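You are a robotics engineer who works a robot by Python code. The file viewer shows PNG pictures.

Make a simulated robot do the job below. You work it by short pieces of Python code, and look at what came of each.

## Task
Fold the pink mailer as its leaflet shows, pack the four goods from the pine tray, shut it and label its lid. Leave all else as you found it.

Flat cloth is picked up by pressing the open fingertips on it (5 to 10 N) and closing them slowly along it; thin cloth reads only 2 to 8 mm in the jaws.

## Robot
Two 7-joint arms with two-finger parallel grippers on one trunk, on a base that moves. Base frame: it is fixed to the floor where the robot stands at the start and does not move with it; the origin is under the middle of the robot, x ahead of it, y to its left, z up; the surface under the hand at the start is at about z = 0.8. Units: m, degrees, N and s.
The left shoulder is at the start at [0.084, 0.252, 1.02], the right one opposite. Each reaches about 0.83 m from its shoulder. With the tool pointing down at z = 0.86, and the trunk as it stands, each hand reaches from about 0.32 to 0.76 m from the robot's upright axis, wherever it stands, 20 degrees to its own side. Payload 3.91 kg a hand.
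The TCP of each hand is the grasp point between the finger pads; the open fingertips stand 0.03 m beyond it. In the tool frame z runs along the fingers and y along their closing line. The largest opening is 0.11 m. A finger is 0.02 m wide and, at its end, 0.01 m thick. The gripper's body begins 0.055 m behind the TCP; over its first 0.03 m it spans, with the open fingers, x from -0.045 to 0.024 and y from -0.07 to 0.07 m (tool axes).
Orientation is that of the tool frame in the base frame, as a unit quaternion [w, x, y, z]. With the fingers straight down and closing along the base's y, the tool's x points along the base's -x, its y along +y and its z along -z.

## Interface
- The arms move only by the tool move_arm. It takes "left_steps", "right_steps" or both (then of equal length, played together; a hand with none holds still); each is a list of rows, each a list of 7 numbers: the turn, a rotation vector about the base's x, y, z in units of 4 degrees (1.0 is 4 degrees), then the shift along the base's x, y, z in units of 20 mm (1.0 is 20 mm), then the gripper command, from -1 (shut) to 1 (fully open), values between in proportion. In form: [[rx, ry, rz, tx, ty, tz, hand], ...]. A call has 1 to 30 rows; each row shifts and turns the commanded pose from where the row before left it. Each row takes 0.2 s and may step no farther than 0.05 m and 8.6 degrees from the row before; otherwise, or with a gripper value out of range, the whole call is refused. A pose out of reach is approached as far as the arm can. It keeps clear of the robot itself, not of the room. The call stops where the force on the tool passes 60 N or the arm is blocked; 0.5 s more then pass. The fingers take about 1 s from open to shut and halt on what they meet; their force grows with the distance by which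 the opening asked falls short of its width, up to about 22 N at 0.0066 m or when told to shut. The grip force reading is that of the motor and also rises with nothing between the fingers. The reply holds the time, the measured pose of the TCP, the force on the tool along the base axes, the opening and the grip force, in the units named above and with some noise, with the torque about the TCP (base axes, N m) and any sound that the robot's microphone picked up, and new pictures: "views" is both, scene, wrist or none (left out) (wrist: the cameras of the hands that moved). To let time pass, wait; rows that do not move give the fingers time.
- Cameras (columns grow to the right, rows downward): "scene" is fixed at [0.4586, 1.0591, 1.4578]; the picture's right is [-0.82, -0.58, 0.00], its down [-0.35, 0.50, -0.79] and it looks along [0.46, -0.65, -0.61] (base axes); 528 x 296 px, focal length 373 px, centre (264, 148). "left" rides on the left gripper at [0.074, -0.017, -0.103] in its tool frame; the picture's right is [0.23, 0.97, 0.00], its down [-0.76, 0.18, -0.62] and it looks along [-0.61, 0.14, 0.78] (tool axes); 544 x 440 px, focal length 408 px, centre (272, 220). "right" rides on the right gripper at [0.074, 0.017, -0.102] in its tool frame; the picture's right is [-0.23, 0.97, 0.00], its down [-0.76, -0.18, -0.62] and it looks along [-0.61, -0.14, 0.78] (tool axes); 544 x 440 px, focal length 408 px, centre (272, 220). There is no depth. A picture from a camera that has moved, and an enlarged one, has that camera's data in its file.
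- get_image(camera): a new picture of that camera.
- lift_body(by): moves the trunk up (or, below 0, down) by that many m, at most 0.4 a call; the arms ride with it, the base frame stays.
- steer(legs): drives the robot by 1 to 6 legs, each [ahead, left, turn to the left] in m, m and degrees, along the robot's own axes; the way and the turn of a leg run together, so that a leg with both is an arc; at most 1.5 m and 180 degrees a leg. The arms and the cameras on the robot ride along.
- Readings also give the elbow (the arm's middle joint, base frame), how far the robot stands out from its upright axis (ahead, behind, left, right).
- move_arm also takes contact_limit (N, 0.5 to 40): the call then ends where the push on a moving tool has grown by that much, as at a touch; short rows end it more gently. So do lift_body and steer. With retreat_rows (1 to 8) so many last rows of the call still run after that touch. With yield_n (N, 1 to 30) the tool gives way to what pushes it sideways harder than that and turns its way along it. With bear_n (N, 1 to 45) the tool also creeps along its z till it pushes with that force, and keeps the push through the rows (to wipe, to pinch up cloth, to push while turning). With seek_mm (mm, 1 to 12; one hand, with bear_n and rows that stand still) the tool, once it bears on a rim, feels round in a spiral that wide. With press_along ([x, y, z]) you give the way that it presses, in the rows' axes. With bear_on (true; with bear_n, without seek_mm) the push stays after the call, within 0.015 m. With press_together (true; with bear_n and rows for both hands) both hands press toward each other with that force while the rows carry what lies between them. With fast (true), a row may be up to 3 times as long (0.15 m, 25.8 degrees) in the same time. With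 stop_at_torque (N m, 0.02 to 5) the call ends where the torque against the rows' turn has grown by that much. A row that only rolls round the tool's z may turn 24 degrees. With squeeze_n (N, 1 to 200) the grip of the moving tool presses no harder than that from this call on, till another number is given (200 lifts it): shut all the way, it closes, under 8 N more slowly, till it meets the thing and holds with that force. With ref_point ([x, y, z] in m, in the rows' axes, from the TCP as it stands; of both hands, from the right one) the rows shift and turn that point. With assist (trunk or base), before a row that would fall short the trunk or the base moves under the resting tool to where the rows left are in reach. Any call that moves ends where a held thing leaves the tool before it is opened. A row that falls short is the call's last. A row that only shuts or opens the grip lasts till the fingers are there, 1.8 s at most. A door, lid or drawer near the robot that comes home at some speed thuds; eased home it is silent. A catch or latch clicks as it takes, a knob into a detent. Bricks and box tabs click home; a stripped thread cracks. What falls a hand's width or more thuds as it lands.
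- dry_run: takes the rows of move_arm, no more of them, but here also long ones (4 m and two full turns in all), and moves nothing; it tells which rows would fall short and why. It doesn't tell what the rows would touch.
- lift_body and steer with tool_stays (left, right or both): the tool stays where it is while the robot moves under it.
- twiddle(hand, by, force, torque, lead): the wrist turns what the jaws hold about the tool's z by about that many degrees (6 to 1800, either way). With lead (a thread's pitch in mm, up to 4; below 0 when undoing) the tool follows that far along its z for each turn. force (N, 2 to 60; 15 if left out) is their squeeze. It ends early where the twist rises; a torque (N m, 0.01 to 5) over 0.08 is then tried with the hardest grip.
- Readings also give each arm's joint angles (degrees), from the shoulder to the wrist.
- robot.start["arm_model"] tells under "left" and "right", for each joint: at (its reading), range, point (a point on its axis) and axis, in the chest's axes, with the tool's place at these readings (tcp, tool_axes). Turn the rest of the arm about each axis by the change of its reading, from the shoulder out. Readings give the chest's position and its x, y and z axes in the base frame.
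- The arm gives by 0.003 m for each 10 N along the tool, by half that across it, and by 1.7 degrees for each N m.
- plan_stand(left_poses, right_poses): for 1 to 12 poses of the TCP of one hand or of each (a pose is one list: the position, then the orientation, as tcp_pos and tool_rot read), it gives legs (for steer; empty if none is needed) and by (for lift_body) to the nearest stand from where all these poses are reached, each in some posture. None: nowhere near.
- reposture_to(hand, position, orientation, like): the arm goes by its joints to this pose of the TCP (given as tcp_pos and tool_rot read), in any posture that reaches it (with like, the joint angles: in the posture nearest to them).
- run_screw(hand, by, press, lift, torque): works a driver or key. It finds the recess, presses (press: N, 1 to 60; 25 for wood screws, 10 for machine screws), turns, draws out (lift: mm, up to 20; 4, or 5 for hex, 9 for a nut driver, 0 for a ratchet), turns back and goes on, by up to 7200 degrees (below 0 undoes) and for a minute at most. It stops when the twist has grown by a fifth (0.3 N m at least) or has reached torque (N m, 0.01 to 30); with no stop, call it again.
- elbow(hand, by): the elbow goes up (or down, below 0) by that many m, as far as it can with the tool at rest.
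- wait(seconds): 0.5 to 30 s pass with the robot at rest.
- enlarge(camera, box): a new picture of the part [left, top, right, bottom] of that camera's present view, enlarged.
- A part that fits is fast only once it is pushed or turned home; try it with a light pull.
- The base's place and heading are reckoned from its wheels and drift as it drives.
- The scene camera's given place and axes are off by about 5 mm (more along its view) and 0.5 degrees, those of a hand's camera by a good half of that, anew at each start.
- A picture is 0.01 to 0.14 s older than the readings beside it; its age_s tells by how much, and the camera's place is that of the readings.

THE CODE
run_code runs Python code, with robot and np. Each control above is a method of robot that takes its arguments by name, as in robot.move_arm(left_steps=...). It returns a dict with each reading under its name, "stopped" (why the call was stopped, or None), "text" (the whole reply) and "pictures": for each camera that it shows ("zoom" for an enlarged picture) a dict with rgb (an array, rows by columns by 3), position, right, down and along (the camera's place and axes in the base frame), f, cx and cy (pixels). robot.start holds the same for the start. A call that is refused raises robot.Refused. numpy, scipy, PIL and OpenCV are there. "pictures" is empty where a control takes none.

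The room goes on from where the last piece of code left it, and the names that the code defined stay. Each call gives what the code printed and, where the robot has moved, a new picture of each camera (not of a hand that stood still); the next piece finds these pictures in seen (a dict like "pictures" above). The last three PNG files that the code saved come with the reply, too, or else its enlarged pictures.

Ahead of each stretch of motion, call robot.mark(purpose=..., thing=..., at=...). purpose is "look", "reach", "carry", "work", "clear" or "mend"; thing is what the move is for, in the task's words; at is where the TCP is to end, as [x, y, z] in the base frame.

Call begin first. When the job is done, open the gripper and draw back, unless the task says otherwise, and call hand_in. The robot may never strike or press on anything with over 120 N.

Request:
begin()

```text
The code runs in /workdir/runs/start0.
clock: 0.0
left_tcp_pos: [0.3942, 0.4511, 1.0154]
left_tool_rot: [0.001, 0.0, 1.0, 0.0]
left_force: [0.3, -0.1, 0.2]
left_torque: [-0.01, -0.03, 0.02]
left_opening: 0.1103
left_grip_force: 0.0
left_joint angles: [164.2, 81.3, -99.4, 111.2, 107.1, -115.2, 33.2]
left_elbow: [0.1469, 0.5749, 1.0661]
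right_tcp_pos: [0.4286, 0.0573, 1.0104]
right_tool_rot: [0.001, 0.0, 1.0, 0.0]
right_force: [-0.9, -0.2, -0.3]
right_torque: [0.02, -0.01, 0.05]
right_opening: 0.11
right_grip_force: 0.0
right_joint angles: [130.7, -0.6, -64.7, 89.7, 96.5, -115.2, 93.1]
right_elbow: [0.4131, -0.2198, 1.0647]
trunk travel left (down, up): [-0.28, 0.235]
robot x, y, heading: [0.0004, -0.0007, -0.0]
stands out: [0.49, 0.318, 0.643, 0.316]
chest position: [0.0669, -0.0004, 1.0311]
chest axes: [[0.8224, 0.0, -0.5689], [0.0, 1.0, 0.0], [0.5689, 0.0, 0.8224]]
at 0 s; pictures: scene, right, left
```

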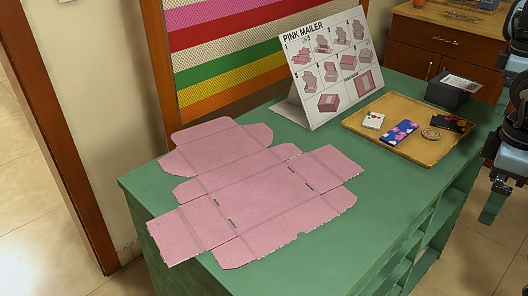

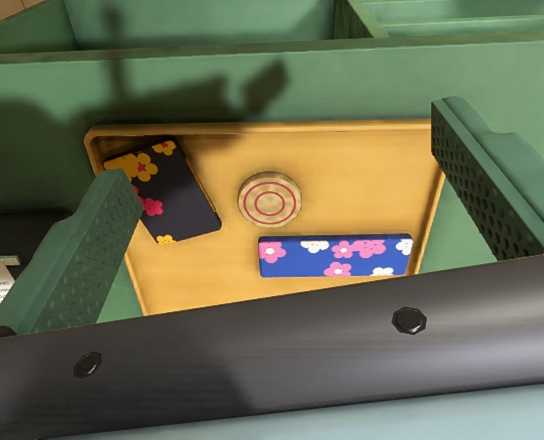

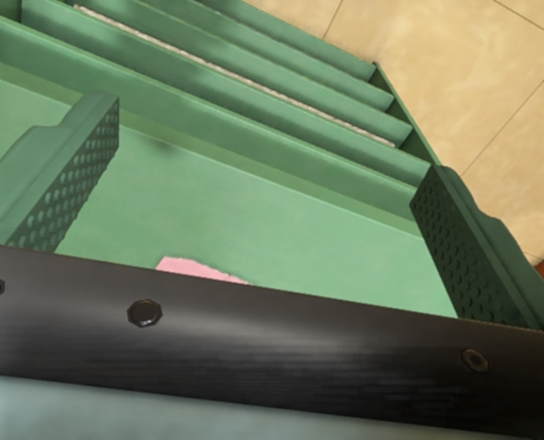

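```python
from PIL import Image
import cv2
print(robot.start.keys())
print(robot.start['arm_model'])
r=robot.enlarge(camera='scene',box=[275,0,390,135])
z=r['pictures']['zoom']; print({k:(v if k!='rgb' else v.shape) for k,v in z.items()})
Image.fromarray(z['rgb']).save('leaflet.png')
r=robot.enlarge(camera='scene',box=[135,105,375,280])
z=r['pictures']['zoom']; print({k:(v if k!='rgb' else v.shape) for k,v in z.items()})
Image.fromarray(z['rgb']).save('blank.png')
r=robot.enlarge(camera='scene',box=[330,60,500,180])
z=r['pictures']['zoom']; print({k:(v if k!='rgb' else v.shape) for k,v in z.items()})
Image.fromarray(z['rgb']).save('tray.png')
```

```text
dict_keys(['stopped', 'text', 'clock', 'left_tcp_pos', 'left_tool_rot', 'left_force', 'left_torque', 'left_opening', 'left_grip_force', 'left_joint angles', 'left_elbow', 'right_tcp_pos', 'right_tool_rot', 'right_force', 'right_torque', 'right_opening', 'right_grip_force', 'right_joint angles', 'right_elbow', 'trunk travel left (down, up)', 'robot x, y, heading', 'stands out', 'chest position', 'chest axes', 'pictures', 'arm_model'])
{'left': {'at': [164.17, 81.32, -99.44, 111.16, 107.12, -115.17, 33.24], 'range': [[-66.0, 170.0], [-23.0, 147.0], [-147.0, 147.0], [2.0, 144.0], [-164.0, 164.0], [-115.0, 115.0], [-172.0, 172.0]], 'point': [[0.02, 0.182, 0.0], [0.02, 0.252, 0.0], [0.0241, 0.3507, 0.0145], [0.0464, 0.5765, 0.0751], [0.0895, 0.5538, 0.1656], [0.169, 0.4503, 0.3287], [0.2003, 0.4503, 0.2835]], 'axis': [[0.0, -1.0, 0.0], [-0.9621, 0.0, 0.2727], [-0.0412, -0.9885, -0.1452], [0.9049, 0.0247, -0.425], [-0.3803, 0.4957, -0.7808], [-0.4492, -0.837, -0.3126], [-0.57, -0.001, 0.8217]], 'slides': [False, False, False, False, False, False, False], 'tcp': [0.2773, 0.4505, 0.1726], 'tool_axes': [[-0.8217, -0.001, -0.57],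 [-0.0014, 1.0, 0.0002], [0.57, 0.001, -0.8217]]}, 'right': {'at': [130.69, -0.61, -64.68, 89.67, 96.46, -115.17, 93.08], 'range': [[-66.0, 170.0], [-23.0, 147.0], [-147.0, 147.0], [2.0, 144.0], [-164.0, 164.0], [-115.0, 115.0], [-172.0, 172.0]], 'point': [[0.02, -0.182, 0.0], [0.02, -0.252, 0.0], [0.0957, -0.2509, 0.0651], [0.2638, -0.2213, 0.2265], [0.2589, -0.1323, 0.2776], [0.2, 0.0565, 0.3448], [0.2313, 0.0565, 0.2996]], 'axis': [[0.0, -1.0, 0.0], [0.6519, 0.0, -0.7583], [0.7583, 0.0107, 0.6519], [-0.5858, -0.4276, 0.6884], [-0.2818, 0.9039, 0.3217], [0.8209, 0.0536, 0.5685], [0.5693, -0.0004, -0.8221]], 'slides': [False, False, False, False, False, False, False], 'tcp': [0.3082, 0.0565, 0.1886], 'tool_axes': [[-0.8221, 0.0002, -0.5693], [0.0004, 1.0, -0.0002], [0.5693, -0.0004, -0.8221]]}}
{'position': array([0.4586, 1.0591, 1.4578]), 'right': array([-0.818 , -0.5753,  0.    ]), 'down': array([-0.3513,  0.4994, -0.7919]), 'along': array([ 0.4556, -0.6478, -0.6106]), 'f': 818.0, 'cx': 113.8, 'cy': 324.5, 'age_s': 0.097, 'rgb': (296, 528, 3)}
{'position': array([0.4586, 1.0591, 1.4578]), 'right': array([-0.818 , -0.5753,  0.    ]), 'down': array([-0.3513,  0.4994, -0.7919]), 'along': array([ 0.4556, -0.6478, -0.6106]), 'f': 631.0, 'cx': 279.2, 'cy': 72.7, 'age_s': 0.097, 'rgb': (296, 528, 3)}
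{'position': array([0.4586, 1.0591, 1.4578]), 'right': array([-0.818 , -0.5753,  0.    ]), 'down': array([-0.3513,  0.4994, -0.7919]), 'along': array([ 0.4556, -0.6478, -0.6106]), 'f': 920.2, 'cx': -108.5, 'cy': 217.1, 'age_s': 0.097, 'rgb': (296, 528, 3)}
at 0 s; pictures: leaflet.png, blank.png, tray.png
```

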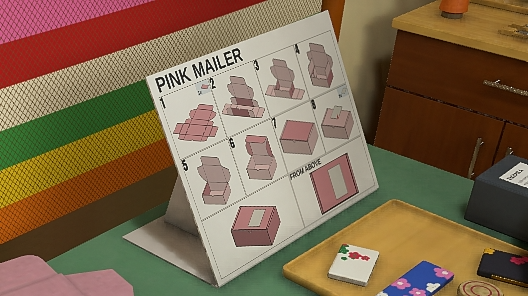

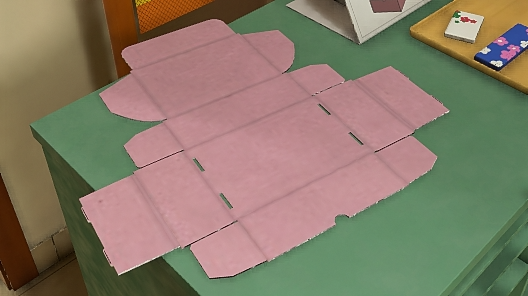

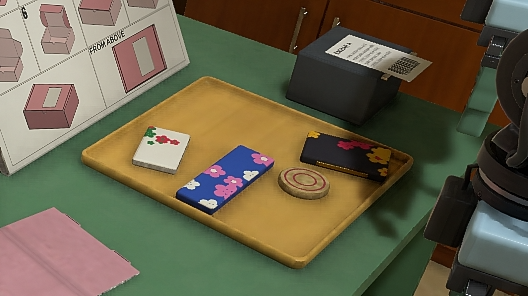

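```python
def zoom(cam,box,name=None,scale=2):
    r=robot.enlarge(camera=cam,box=[int(b) for b in box])
    z=r['pictures']['zoom']
    if name:
        im=Image.fromarray(z['rgb']); im=im.resize((im.width*scale,im.height*scale),Image.LANCZOS); im.save(name)
    return z
z1=zoom('scene',[280,22,340,72],'l1.png')
z2=zoom('scene',[318,8,378,58],'l2.png')
z3=zoom('scene',[290,55,350,105],'l3.png')
print(z1['f'],z1['rgb'].shape)
```

```text
2208.6 (296, 528, 3)
at 0 s; pictures: l1.png, l2.png, l3.png
```

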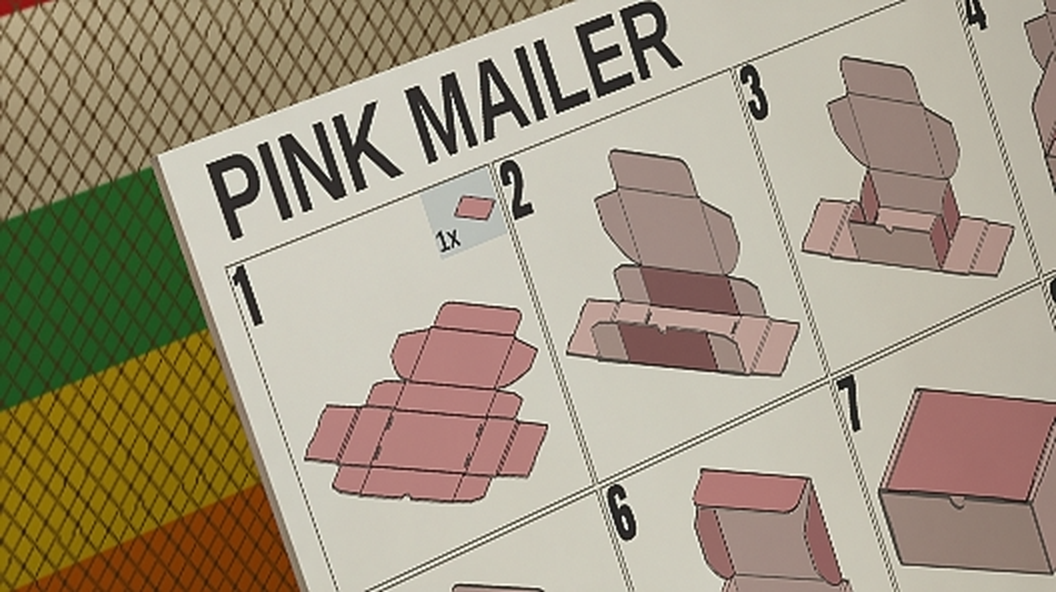

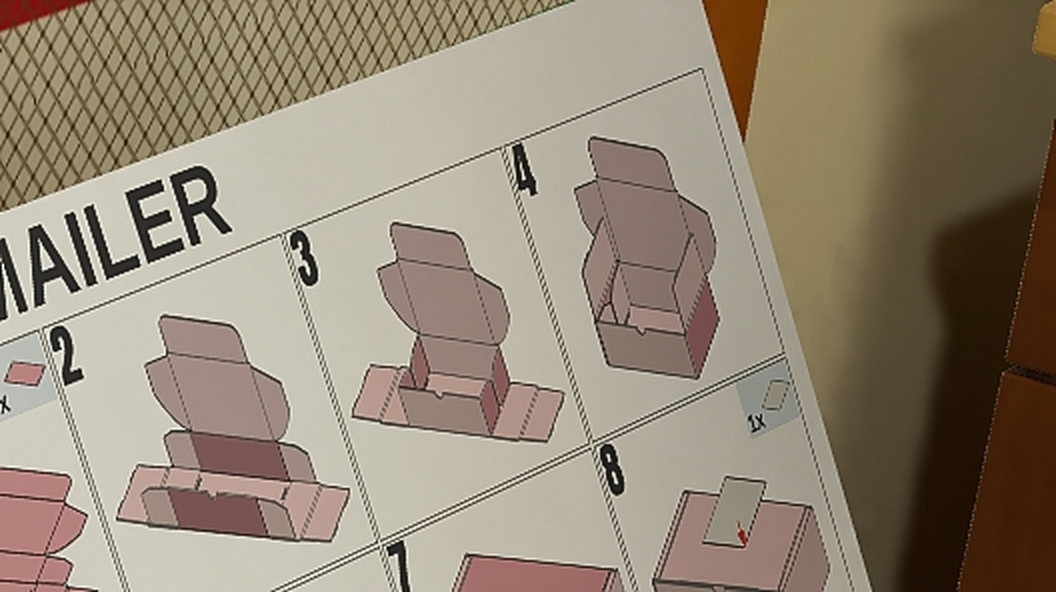

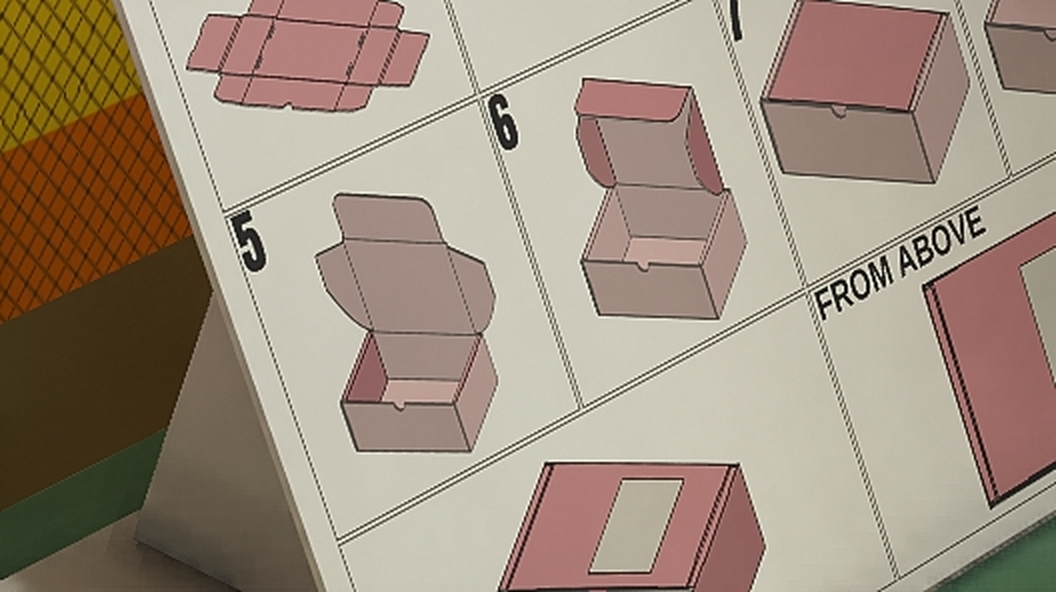

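```python
z1=zoom('scene',[325,35,385,85],'l1.png')
z2=zoom('scene',[305,72,385,122],'l2.png')
z3=zoom('scene',[420,62,500,112],'l3.png')
```

```text
at 0 s; pictures: l1.png, l2.png, l3.png
```

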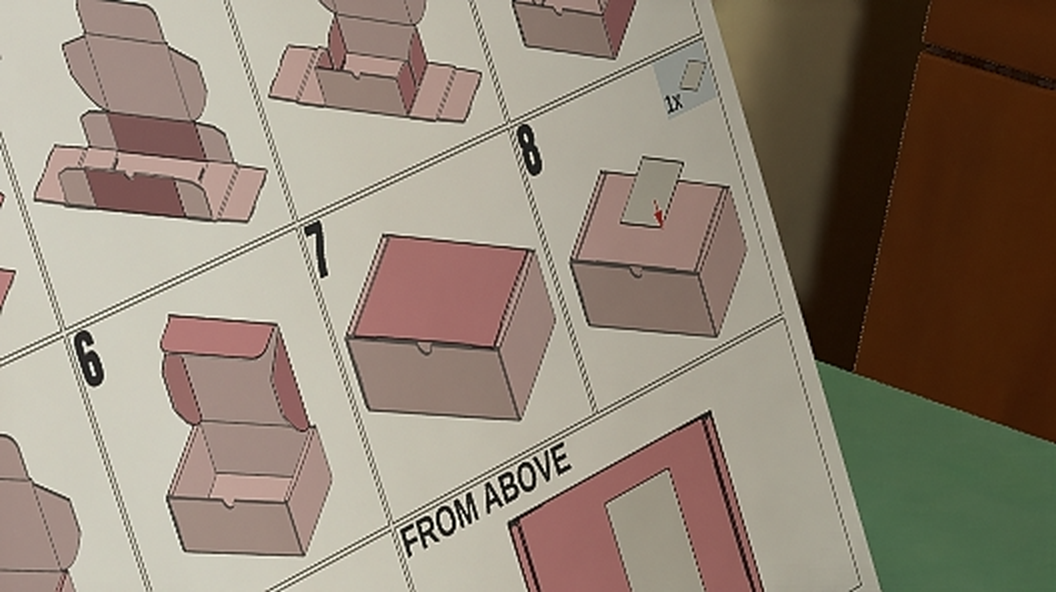

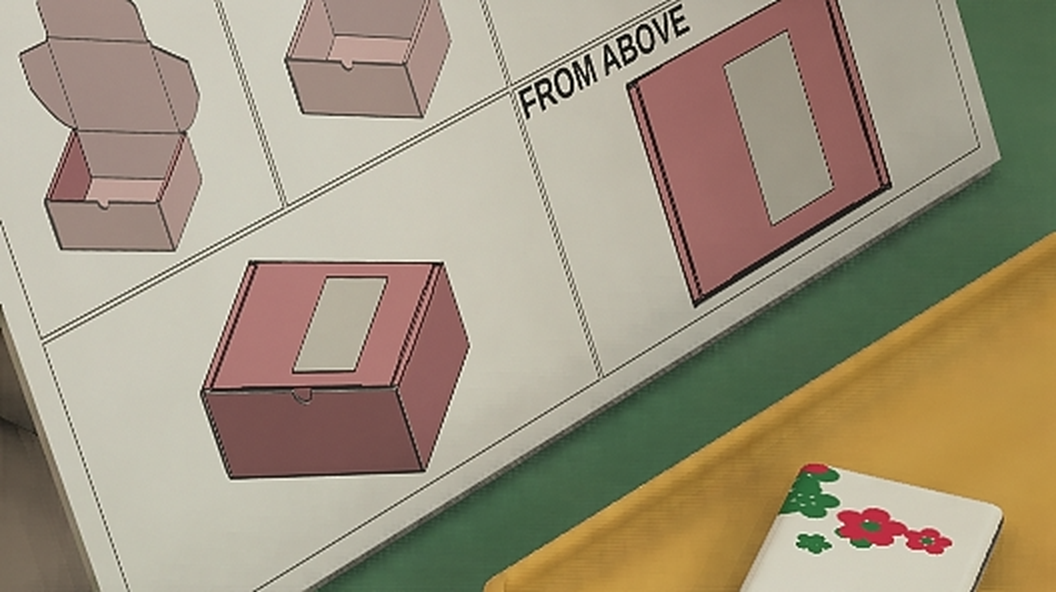

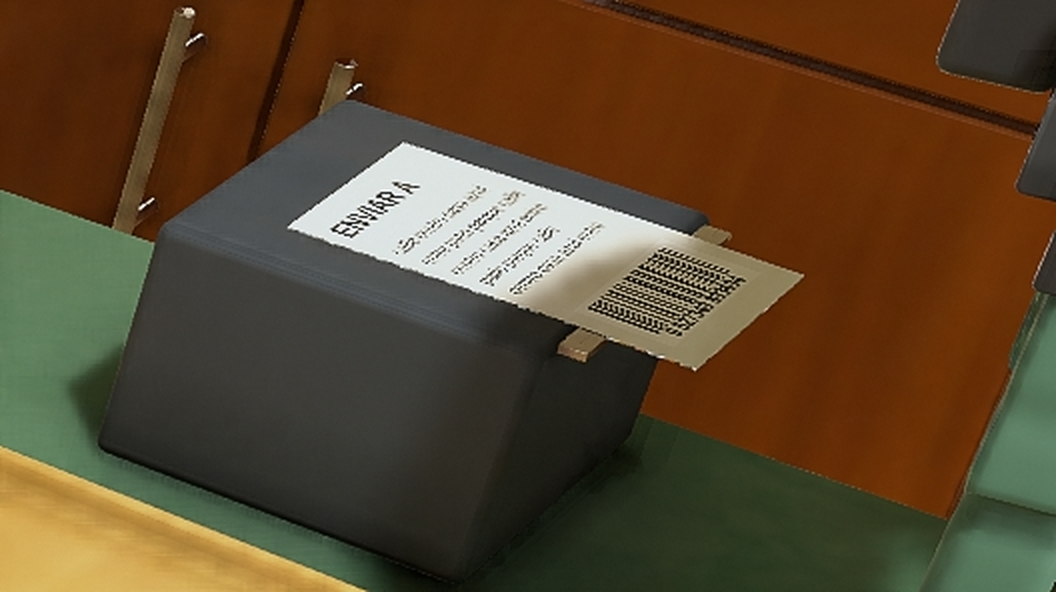

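```python
def ray(p,u,v):
    d=np.array(p['along'])+np.array(p['right'])*(u-p['cx'])/p['f']+np.array(p['down'])*(v-p['cy'])/p['f']
    return np.array(p['position']),d/np.linalg.norm(d)
def onz(p,u,v,z):
    o,d=ray(p,u,v); return o+d*(z-o[2])/d[2]
def proj(p,P):
    P=np.asarray(P,float); d=P-np.array(p['position'])
    zc=d@np.array(p['along'])
    return np.stack([p['cx']+p['f']*(d@np.array(p['right']))/zc,p['cy']+p['f']*(d@np.array(p['down']))/zc],-1)
def tri(obs):
    A=np.zeros((3,3));b=np.zeros(3)
    for p,u,v in obs:
        o,d=ray(p,u,v);M=np.eye(3)-np.outer(d,d);A+=M;b+=M@o
    X=np.linalg.solve(A,b)
    return X,[np.round(proj(p,X)-[u,v],1) for p,u,v in obs]
def mosaic(cam,box,s=5):
    # big picture of box at s times
    base=robot.get_image(camera=cam)['pictures'][cam]
    H,W=base['rgb'].shape[:2]
    w,h=W/s,H/s
    x0,y0,x1,y1=box
    big=np.zeros((int((y1-y0)*s),int((x1-x0)*s),3),np.float32);wt=np.zeros(big.shape[:2],np.float32)
    P=dict(base);P['f']=base['f']*s;P['cx']=(base['cx']-x0)*s;P['cy']=(base['cy']-y0)*s
    xs=np.arange(x0,x1-2,w-6);ys=np.arange(y0,y1-2,h-6)
    for x in xs:
        for y in ys:
            xx=min(x,W-w);yy=min(y,H-h)
            z=zoom(cam,[xx,yy,xx+w,yy+h])
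            k=P['f']/z['f']
            M=np.array([[k,0,P['cx']-k*z['cx']+0.5*(k-1)],[0,k,P['cy']-k*z['cy']+0.5*(k-1)]])
            m=np.zeros(z['rgb'].shape[:2],np.float32);m[2:-2,2:-2]=1
            mm=cv2.warpAffine(m,M,big.shape[1::-1])
            big+=cv2.warpAffine(z['rgb'].astype(np.float32),M,big.shape[1::-1])*mm[...,None];wt+=mm
    P['rgb']=(big/np.maximum(wt,1e-3)[...,None]).clip(0,255).astype(np.uint8)
    return P
def topview(p,z,xr,yr,res=0.0006,grid=0.05):
    xs=np.arange(xr[1],xr[0],-res);ys=np.arange(yr[1],yr[0],-res)
    X,Y=np.meshgrid(xs,ys,indexing='ij')
    uv=proj(p,np.stack([X,Y,np.full_like(X,z)],-1)).astype(np.float32)
    im=cv2.remap(p['rgb'],uv[...,0]-0.5,uv[...,1]-0.5,cv2.INTER_CUBIC)
    if grid:
        for x in np.arange(np.ceil(xr[0]/grid)*grid,xr[1],grid):
            r=int((xr[1]-x)/res);cv2.line(im,(0,r),(12,r),(255,255,0),1);cv2.putText(im,'%.2f'%x,(14,r+4),0,0.4,(255,255,0),1)
        for y in np.arange(np.ceil(yr[0]/grid)*grid,yr[1],grid):
            c=int((yr[1]-y)/res);cv2.line(im,(c,0),(c,12),(255,255,0),1);cv2.putText(im,'%.2f'%y,(c-14,24),0,0.4,(255,255,0),1)
    return im
S0=mosaic('scene',[110,0,510,296],5)
Image.fromarray(S0['rgb']).save('s0.png')
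Image.fromarray(topview(S0,0.8,(0.2,1.05),(-0.4,0.95),0.001)).save('top.png')
```

```text
at 0 s; pictures: s0.png, top.png
```

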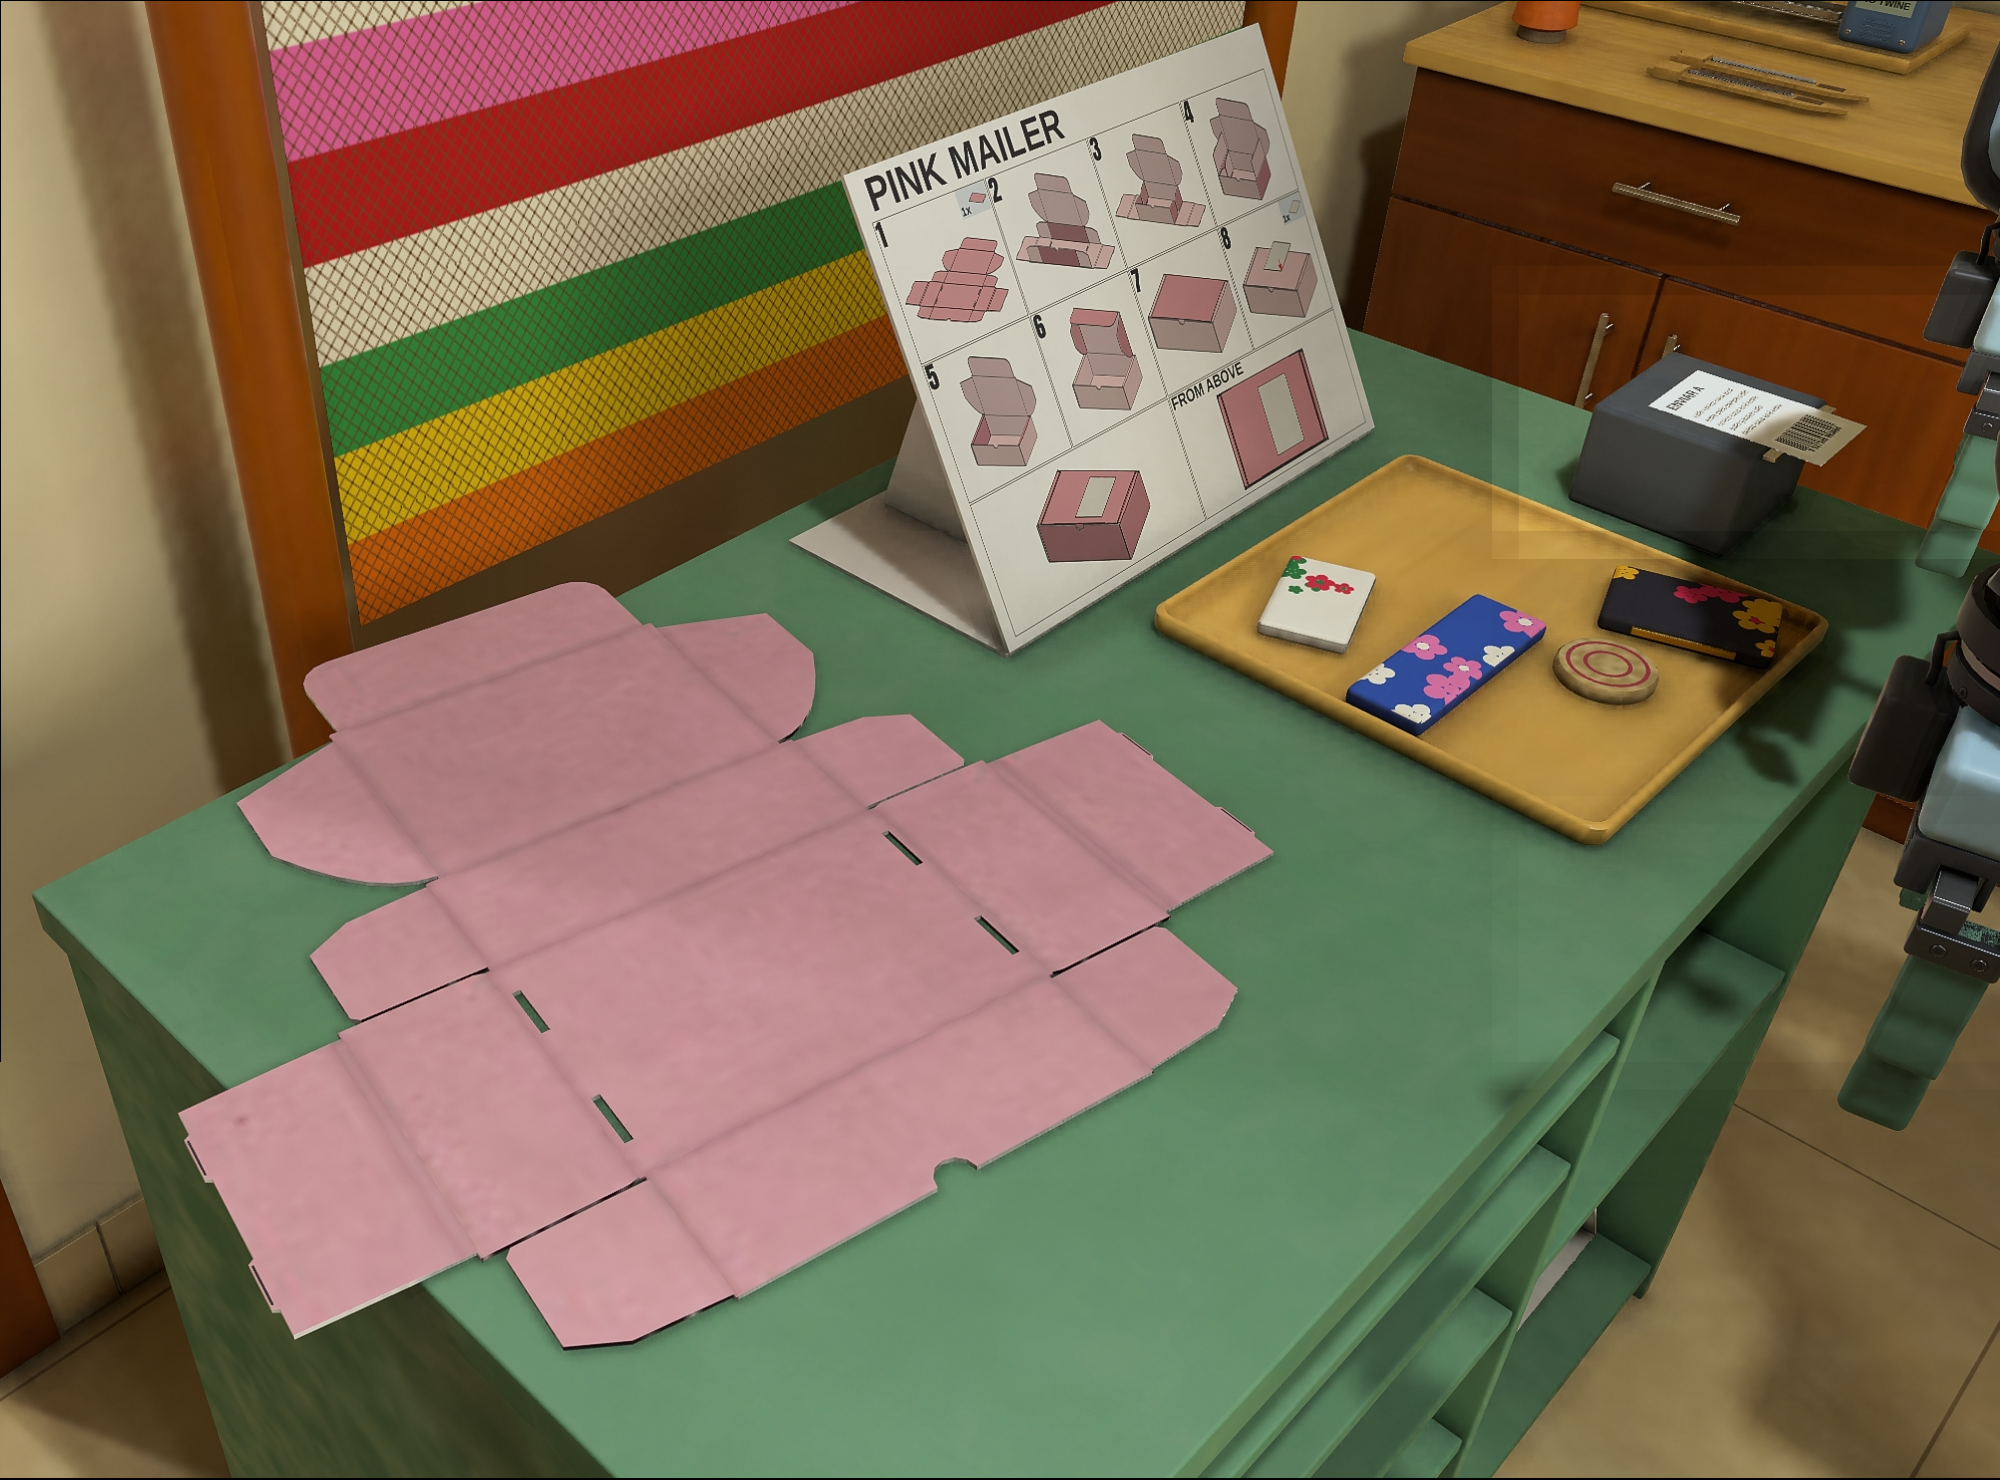

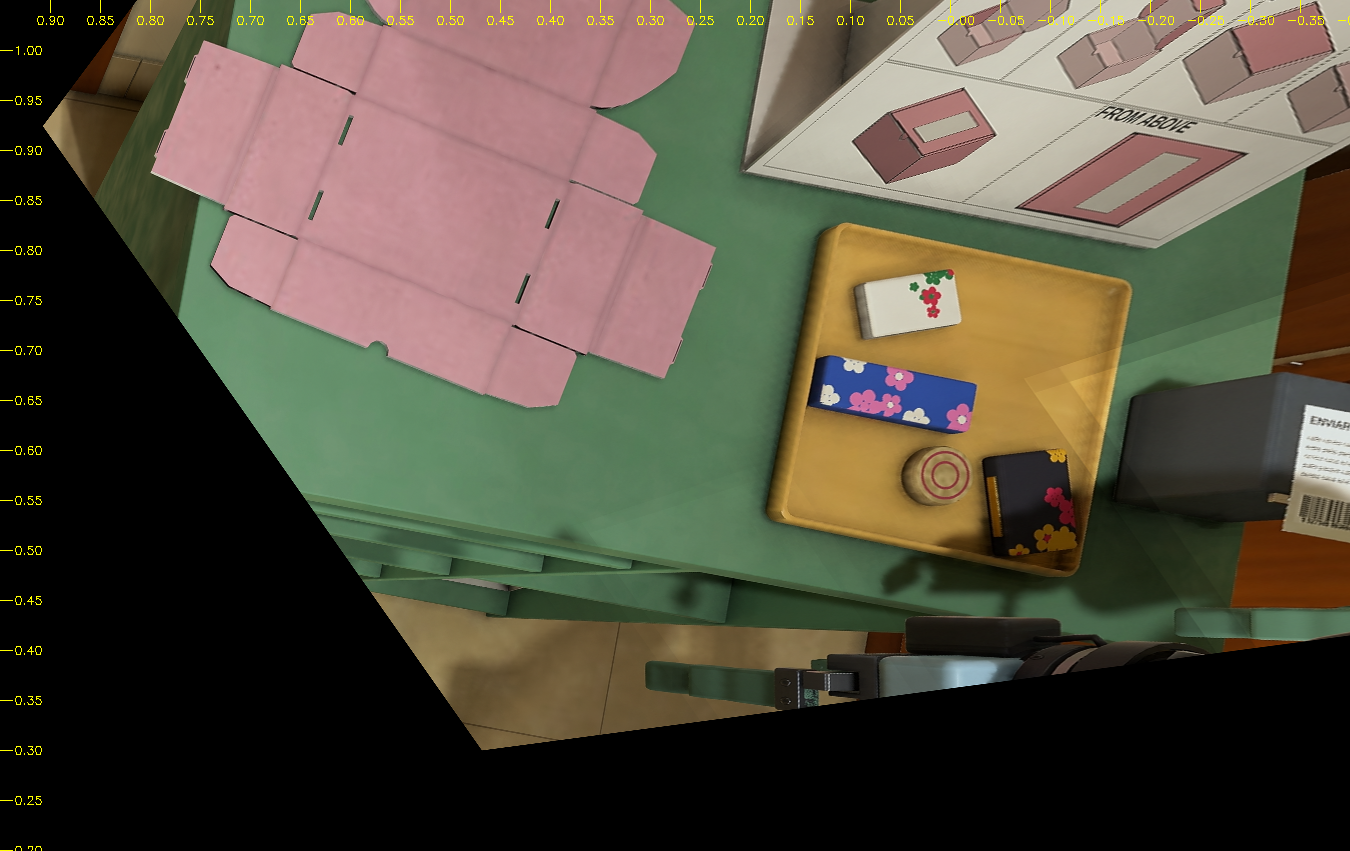

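```python
R0=mosaic('right',[0,80,544,340],3)
Image.fromarray(R0['rgb']).save('r0.png')
L0=mosaic('left',[100,200,372,320],4)
Image.fromarray(L0['rgb']).save('l0.png')
print({k:v for k,v in R0.items() if k!='rgb'})
Image.fromarray(topview(S0,0.8,(0.55,1.3),(0.15,0.9),0.0006)).save('top.png')
```

```text
{'position': array([0.3543, 0.0743, 1.1138]), 'right': array([2.271e-01, 9.739e-01, 2.000e-04]), 'down': array([ 0.7612, -0.1776,  0.6237]), 'along': array([ 0.6075, -0.1414, -0.7816]), 'f': 1223.4, 'cx': 816.0, 'cy': 420.0, 'age_s': 0.072}
at 0 s; pictures: r0.png, l0.png, top.png
```

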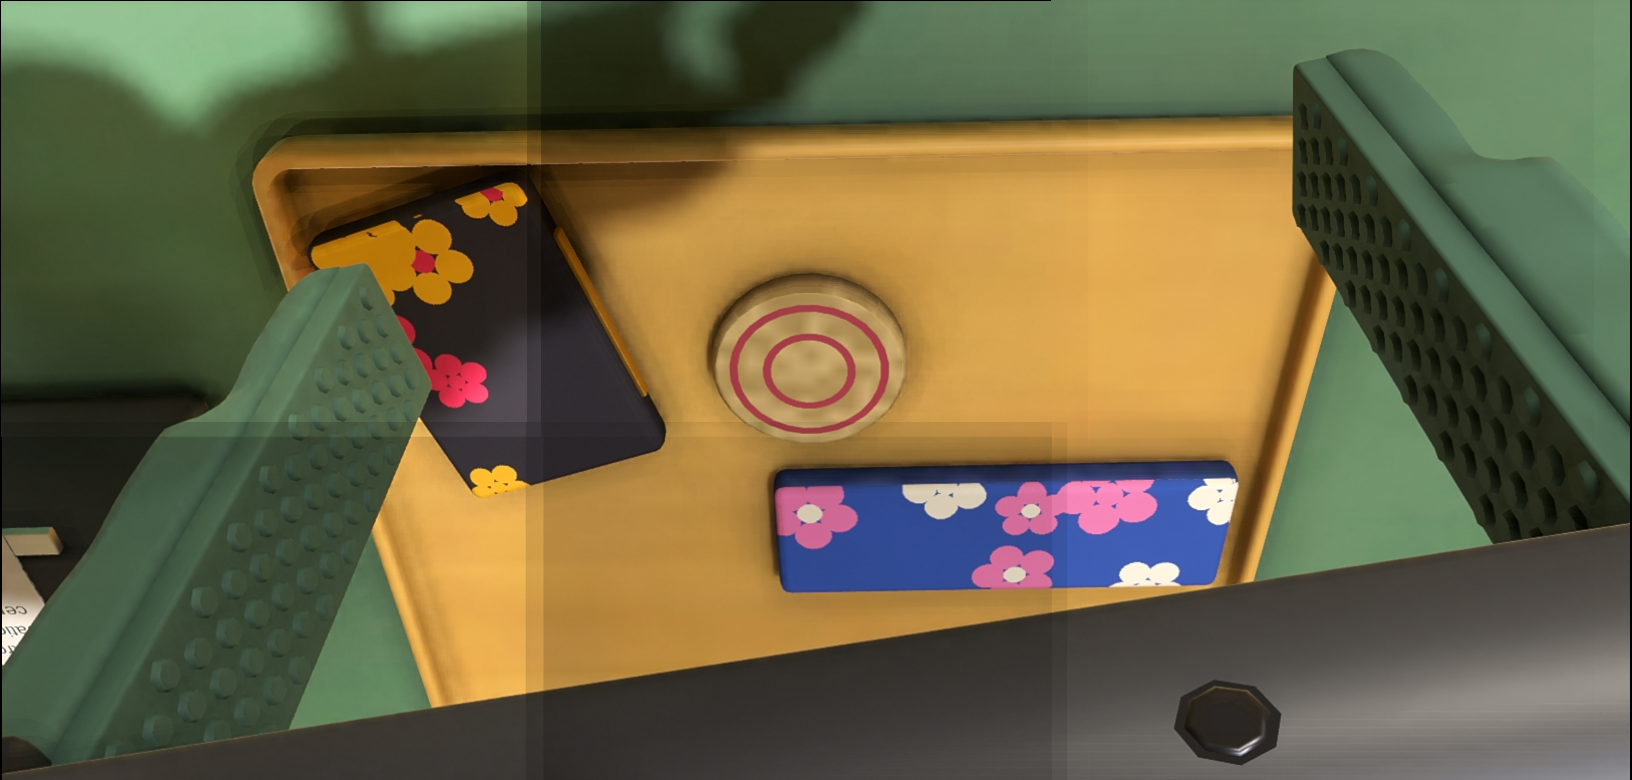

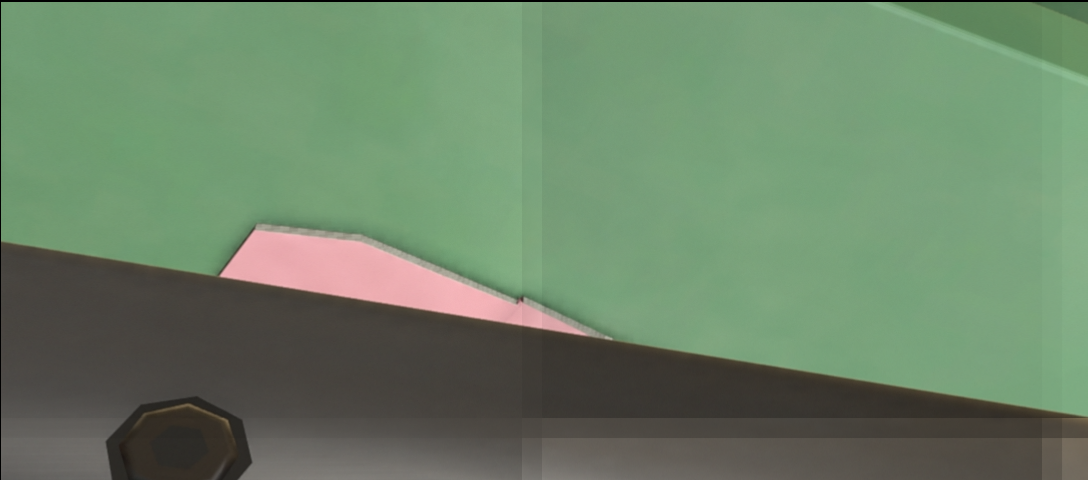

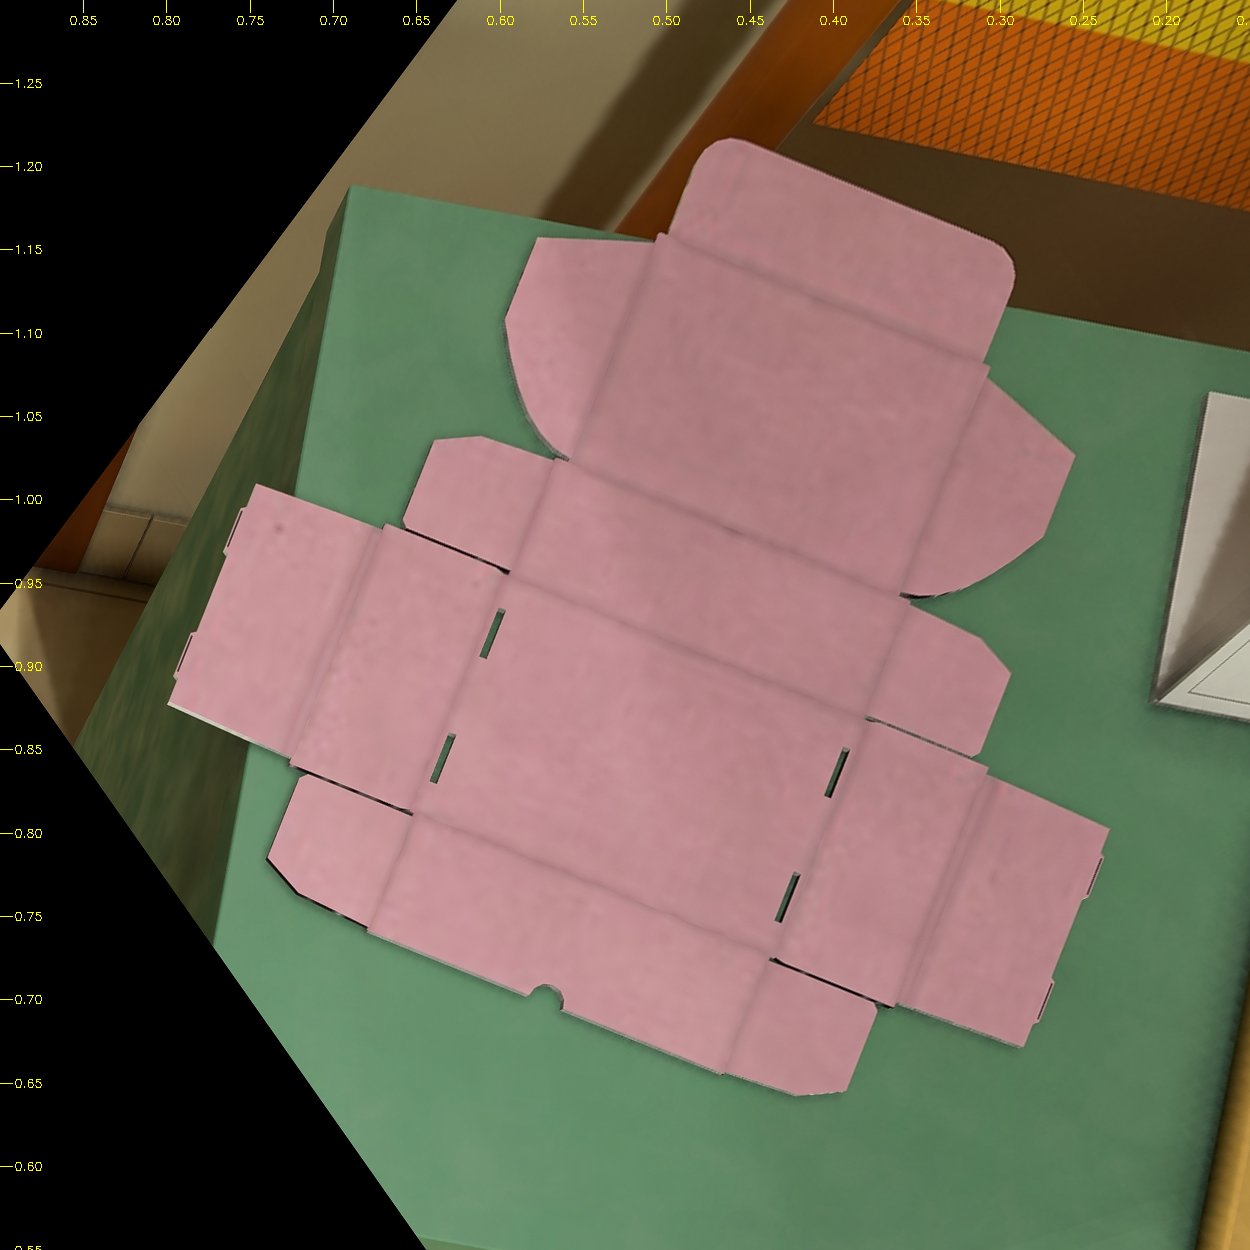

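```python
np.set_printoptions(precision=4,suppress=True,linewidth=150)
for a,b in [((1607,661),(809,370)),((1524,622),(809,513)),((1461,667),(1031,511)),((1425,647),(1014,574))]:
    print(tri([(S0,*a),(R0,*b)]))
for a,b in [((1237,990),(257,229)),((1218,1027),(361,239)),((1152,1071),(523,301))]:
    print(tri([(S0,*a),(L0,*b)]))
print(robot.start['pictures']['scene']['f'])
```

```text
(array([0.573 , 0.021 , 0.8101]), [array([1.8, 2.8]), array([-0.5,  6.4])])
(array([0.6281, 0.0081, 0.8115]), [array([0.2, 0.4]), array([-0. ,  0.9])])
(array([0.643 , 0.0809, 0.8132]), [array([0.5, 1. ]), array([-0.1,  2.1])])
(array([0.6689, 0.0719, 0.8139]), [array([-0.5, -1.2]), array([ 0.5, -2.2])])
(array([0.647 , 0.3898, 0.7968]), [array([-0.3, -1.4]), array([ 1.8, -1.9])])
(array([0.6445, 0.4178, 0.7964]), [array([-0.4, -1.8]), array([ 2.2, -2.5])])
(array([0.657 , 0.4646, 0.7986]), [array([-0.1, -0.7]), array([ 0.8, -0.8])])
373.1
at 0 s; pictures: none, as the robot has not moved
```

```python
ZB=0.798
pts=dict(bl=(489,969),br=(872,806),fr=(1053,974),fl=(646,1179))
W={k:onz(S0,*v,ZB) for k,v in pts.items()}
print(W)
c=np.mean(list(W.values()),0)
vv=(W['bl']+W['fl']-W['br']-W['fr'])/2; print(np.linalg.norm(vv),np.degrees(np.arctan2(-vv[0],vv[1])))
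uu=(W['bl']+W['br']-W['fl']-W['fr'])/2; print(np.linalg.norm(uu),np.degrees(np.arctan2(uu[1],uu[0])))
print(c)
def planeview(p,O,e1,e2,r1,r2,res=0.0005,grid=0.02):
    # rows: e1 upward ; columns: e2 leftward
    a=np.arange(r1[1],r1[0],-res);b=np.arange(r2[1],r2[0],-res)
    A,B=np.meshgrid(a,b,indexing='ij')
    P=np.asarray(O)+A[...,None]*np.asarray(e1)+B[...,None]*np.asarray(e2)
    uv=proj(p,P).astype(np.float32)
    im=cv2.remap(p['rgb'],uv[...,0]-0.5,uv[...,1]-0.5,cv2.INTER_CUBIC)
    if grid:
        for x in np.arange(np.ceil(r1[0]/grid)*grid,r1[1],grid):
            r=int((r1[1]-x)/res);cv2.line(im,(0,r),(12,r),(255,255,0),1);cv2.putText(im,'%d'%round(x*1000),(14,r+4),0,0.35,(255,255,0),1)
        for y in np.arange(np.ceil(r2[0]/grid)*grid,r2[1],grid):
            cc=int((r2[1]-y)/res);cv2.line(im,(cc,0),(cc,12),(255,255,0),1);cv2.putText(im,'%d'%round(y*1000),(cc-12,24),0,0.35,(255,255,0),1)
    return im
def ax(deg):
    t=np.radians(deg);return np.array([np.cos(t),np.sin(t),0]),np.array([-np.sin(t),np.cos(t),0])
yaw0=np.degrees(np.arctan2(-vv[0],vv[1]));U,V=ax(yaw0);C0=c.copy()
im=planeview(S0,c,U,V,(-0.2,0.4),(-0.32,0.32),0.0005)
g=im.astype(float); g=np.clip((g-g.mean())*1.6+g.mean()-20,0,255).astype(np.uint8)
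Image.fromarray(g).save('top.png')
for n,uv in dict(farleft=(34,893),left2=(612,1474),front1=(1168,1474),front2=(1880,735),far2=(895,458),right1=(1350,328),right2=(1925,522)).items():
    print(n,onz(S0,*uv,0.795))
```

```text
{'bl': array([0.958 , 0.5932, 0.798 ]), 'br': array([0.8703, 0.3756, 0.798 ]), 'fr': array([0.7257, 0.4342, 0.798 ]), 'fl': array([0.8124, 0.6517, 0.798 ])}
0.23439908661059133 -21.828656122724855
0.15643683824527432 -21.991391372798446
[0.8416 0.5137 0.798 ]
farleft [1.194  0.6864 0.795 ]
left2 [0.7365 0.7698 0.795 ]
front1 [0.5613 0.6465 0.795 ]
front2 [ 0.4257 -0.0209  0.795 ]
far2 [1.0714 0.0305 0.795 ]
right1 [ 0.8828 -0.3662  0.795 ]
right2 [ 0.4461 -0.3001  0.795 ]
at 0 s; pictures: top.png
```

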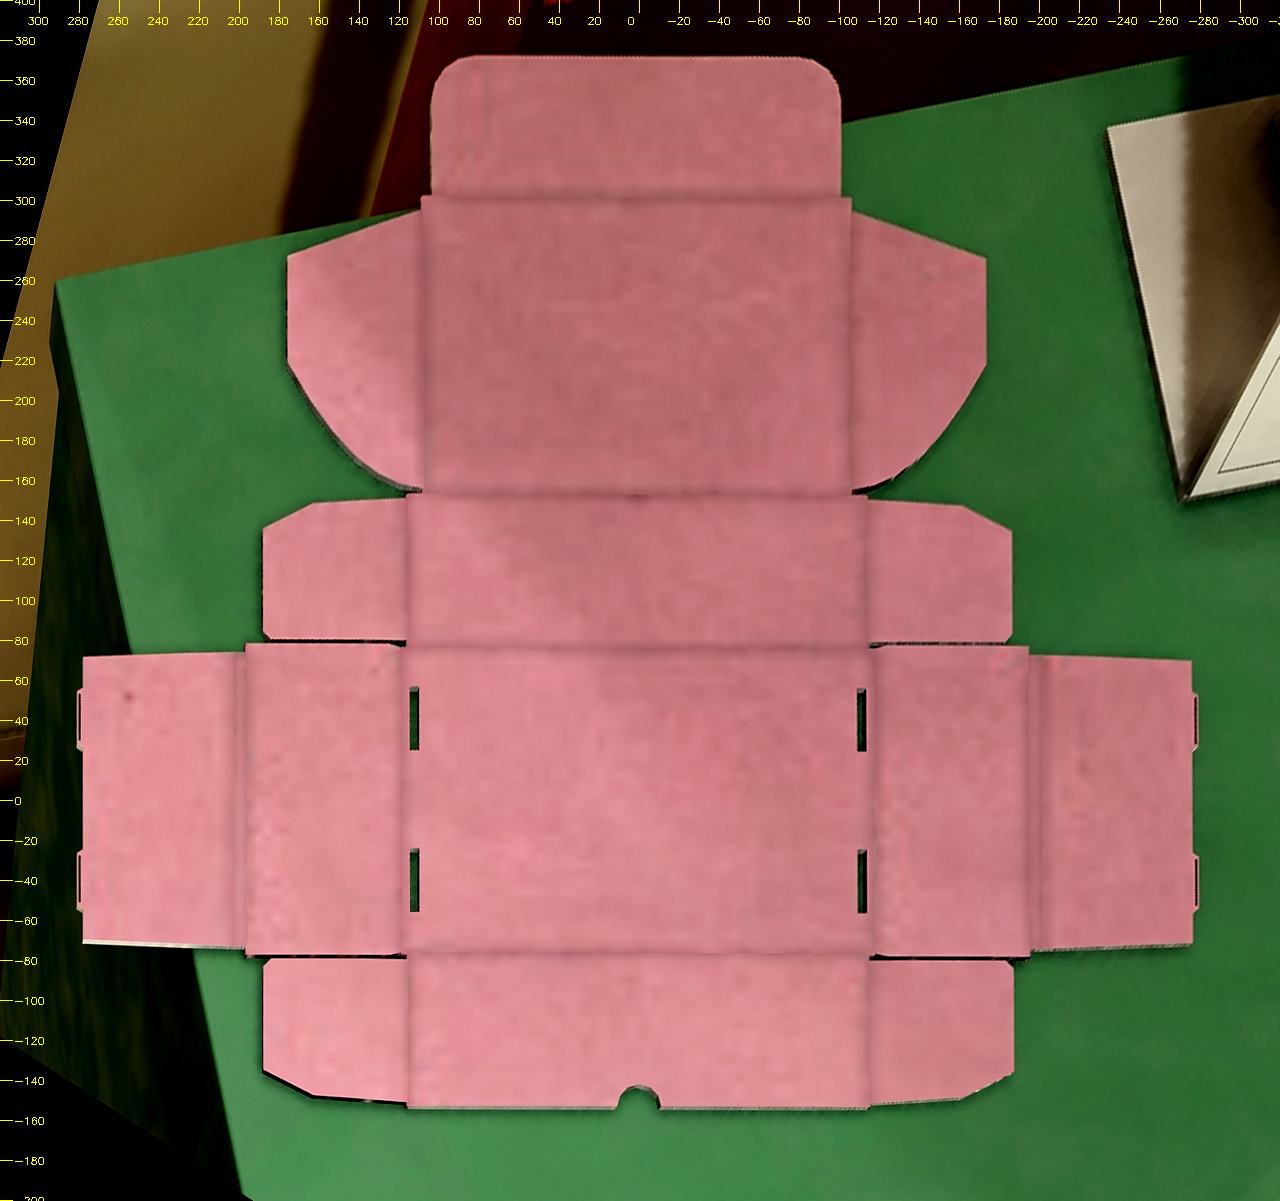

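```python
from scipy.spatial.transform import Rotation as Rot, Slerp
from scipy.optimize import least_squares
ST=dict(robot.start)
def upd(r):
    for k,v in r.items():
        if k not in('pictures','text'): ST[k]=v
    return r
def q2R(q): return Rot.from_quat([q[1],q[2],q[3],q[0]]).as_matrix()
def R2q(R):
    q=Rot.from_matrix(R).as_quat(); return [q[3],q[0],q[1],q[2]]
def rv(axis,deg): 
    axis=np.asarray(axis,float); return Rot.from_rotvec(axis/np.linalg.norm(axis)*np.radians(deg)).as_matrix()
def mkR(z,x):
    z=np.asarray(z,float);z=z/np.linalg.norm(z);x=np.asarray(x,float);x=x-z*(x@z);x/=np.linalg.norm(x)
    return np.stack([x,np.cross(z,x),z],1)
AM=robot.start['arm_model']
def fk(h,q,pts=False):
    m=AM[h];R=np.eye(3);t=np.zeros(3);P=[]
    for i in range(7):
        p=np.array(m['point'][i]);a=np.array(m['axis'][i]);P.append(R@p+t)
        Ri=rv(a,q[i]-m['at'][i]); t=t+R@(p-Ri@p); R=R@Ri
    T=R@np.array(m['tool_axes']).T
    return (R@np.array(m['tcp'])+t,T,P) if pts else (R@np.array(m['tcp'])+t,T)
def chest(): return np.array(ST['chest position']),np.array(ST['chest axes']).T
for h in('left','right'):
    p,T=fk(h,ST[h+'_joint angles']);c,A=chest();print(A@p+c,ST[h+'_tcp_pos'],np.round(A@T,2).tolist())
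def ik(h,p,R,q0,ch=None,w=0.0003):
    c,A=ch or chest();pl=A.T@(np.asarray(p)-c);Rl=A.T@R
    rg=np.array(AM[h]['range']);q0=np.clip(q0,rg[:,0]+1e-3,rg[:,1]-1e-3)
    def f(q):
        pp,T=fk(h,q);return np.r_[(pp-pl)*10,Rot.from_matrix(T@Rl.T).as_rotvec()*2,(q-q0)*w]
    s=least_squares(f,q0,bounds=(rg[:,0],rg[:,1]),max_nfev=60)
    return s.x,np.linalg.norm(s.fun[:3])/10,np.degrees(np.linalg.norm(s.fun[3:6])/2)
Lc=robot.start['pictures']['left']
for uv in [(538,272),(544,0),(400,0),(544,200)]: print(uv,onz(Lc,*uv,0))
Sc=robot.start['pictures']['scene']
for uv in [(0,296),(0,150),(100,270),(528,296),(420,296)]: print(uv,onz(Sc,*uv,0))
print(robot.dry_run(left_steps=[[0,0,0,10,0,-8,1]])['text'])
```

```text
[0.3931 0.45   1.0156] [0.3942, 0.4511, 1.0154] [[-1.0, 0.0, 0.0], [0.0, 1.0, 0.0], [-0.0, 0.0, -1.0]]
[0.4275 0.0559 1.0108] [0.4286, 0.0573, 1.0104] [[-1.0, 0.0, 0.0], [-0.0, 1.0, -0.0], [-0.0, -0.0, -1.0]]
(538, 272) [1.2077 1.7106 0.    ]
(544, 0) [0.3656 1.13   0.    ]
(400, 0) [0.4462 0.7858 0.    ]
(544, 200) [0.8972 1.5134 0.    ]
(0, 296) [1.8696 0.9919 0.    ]
(0, 150) [2.9067 0.4947 0.    ]
(100, 270) [1.6326 0.6708 0.    ]
(528, 296) [ 0.0447 -0.2916  0.    ]
(420, 296) [ 0.418 -0.029  0.   ]
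every row is in reach
at 0 s; pictures: scene
```

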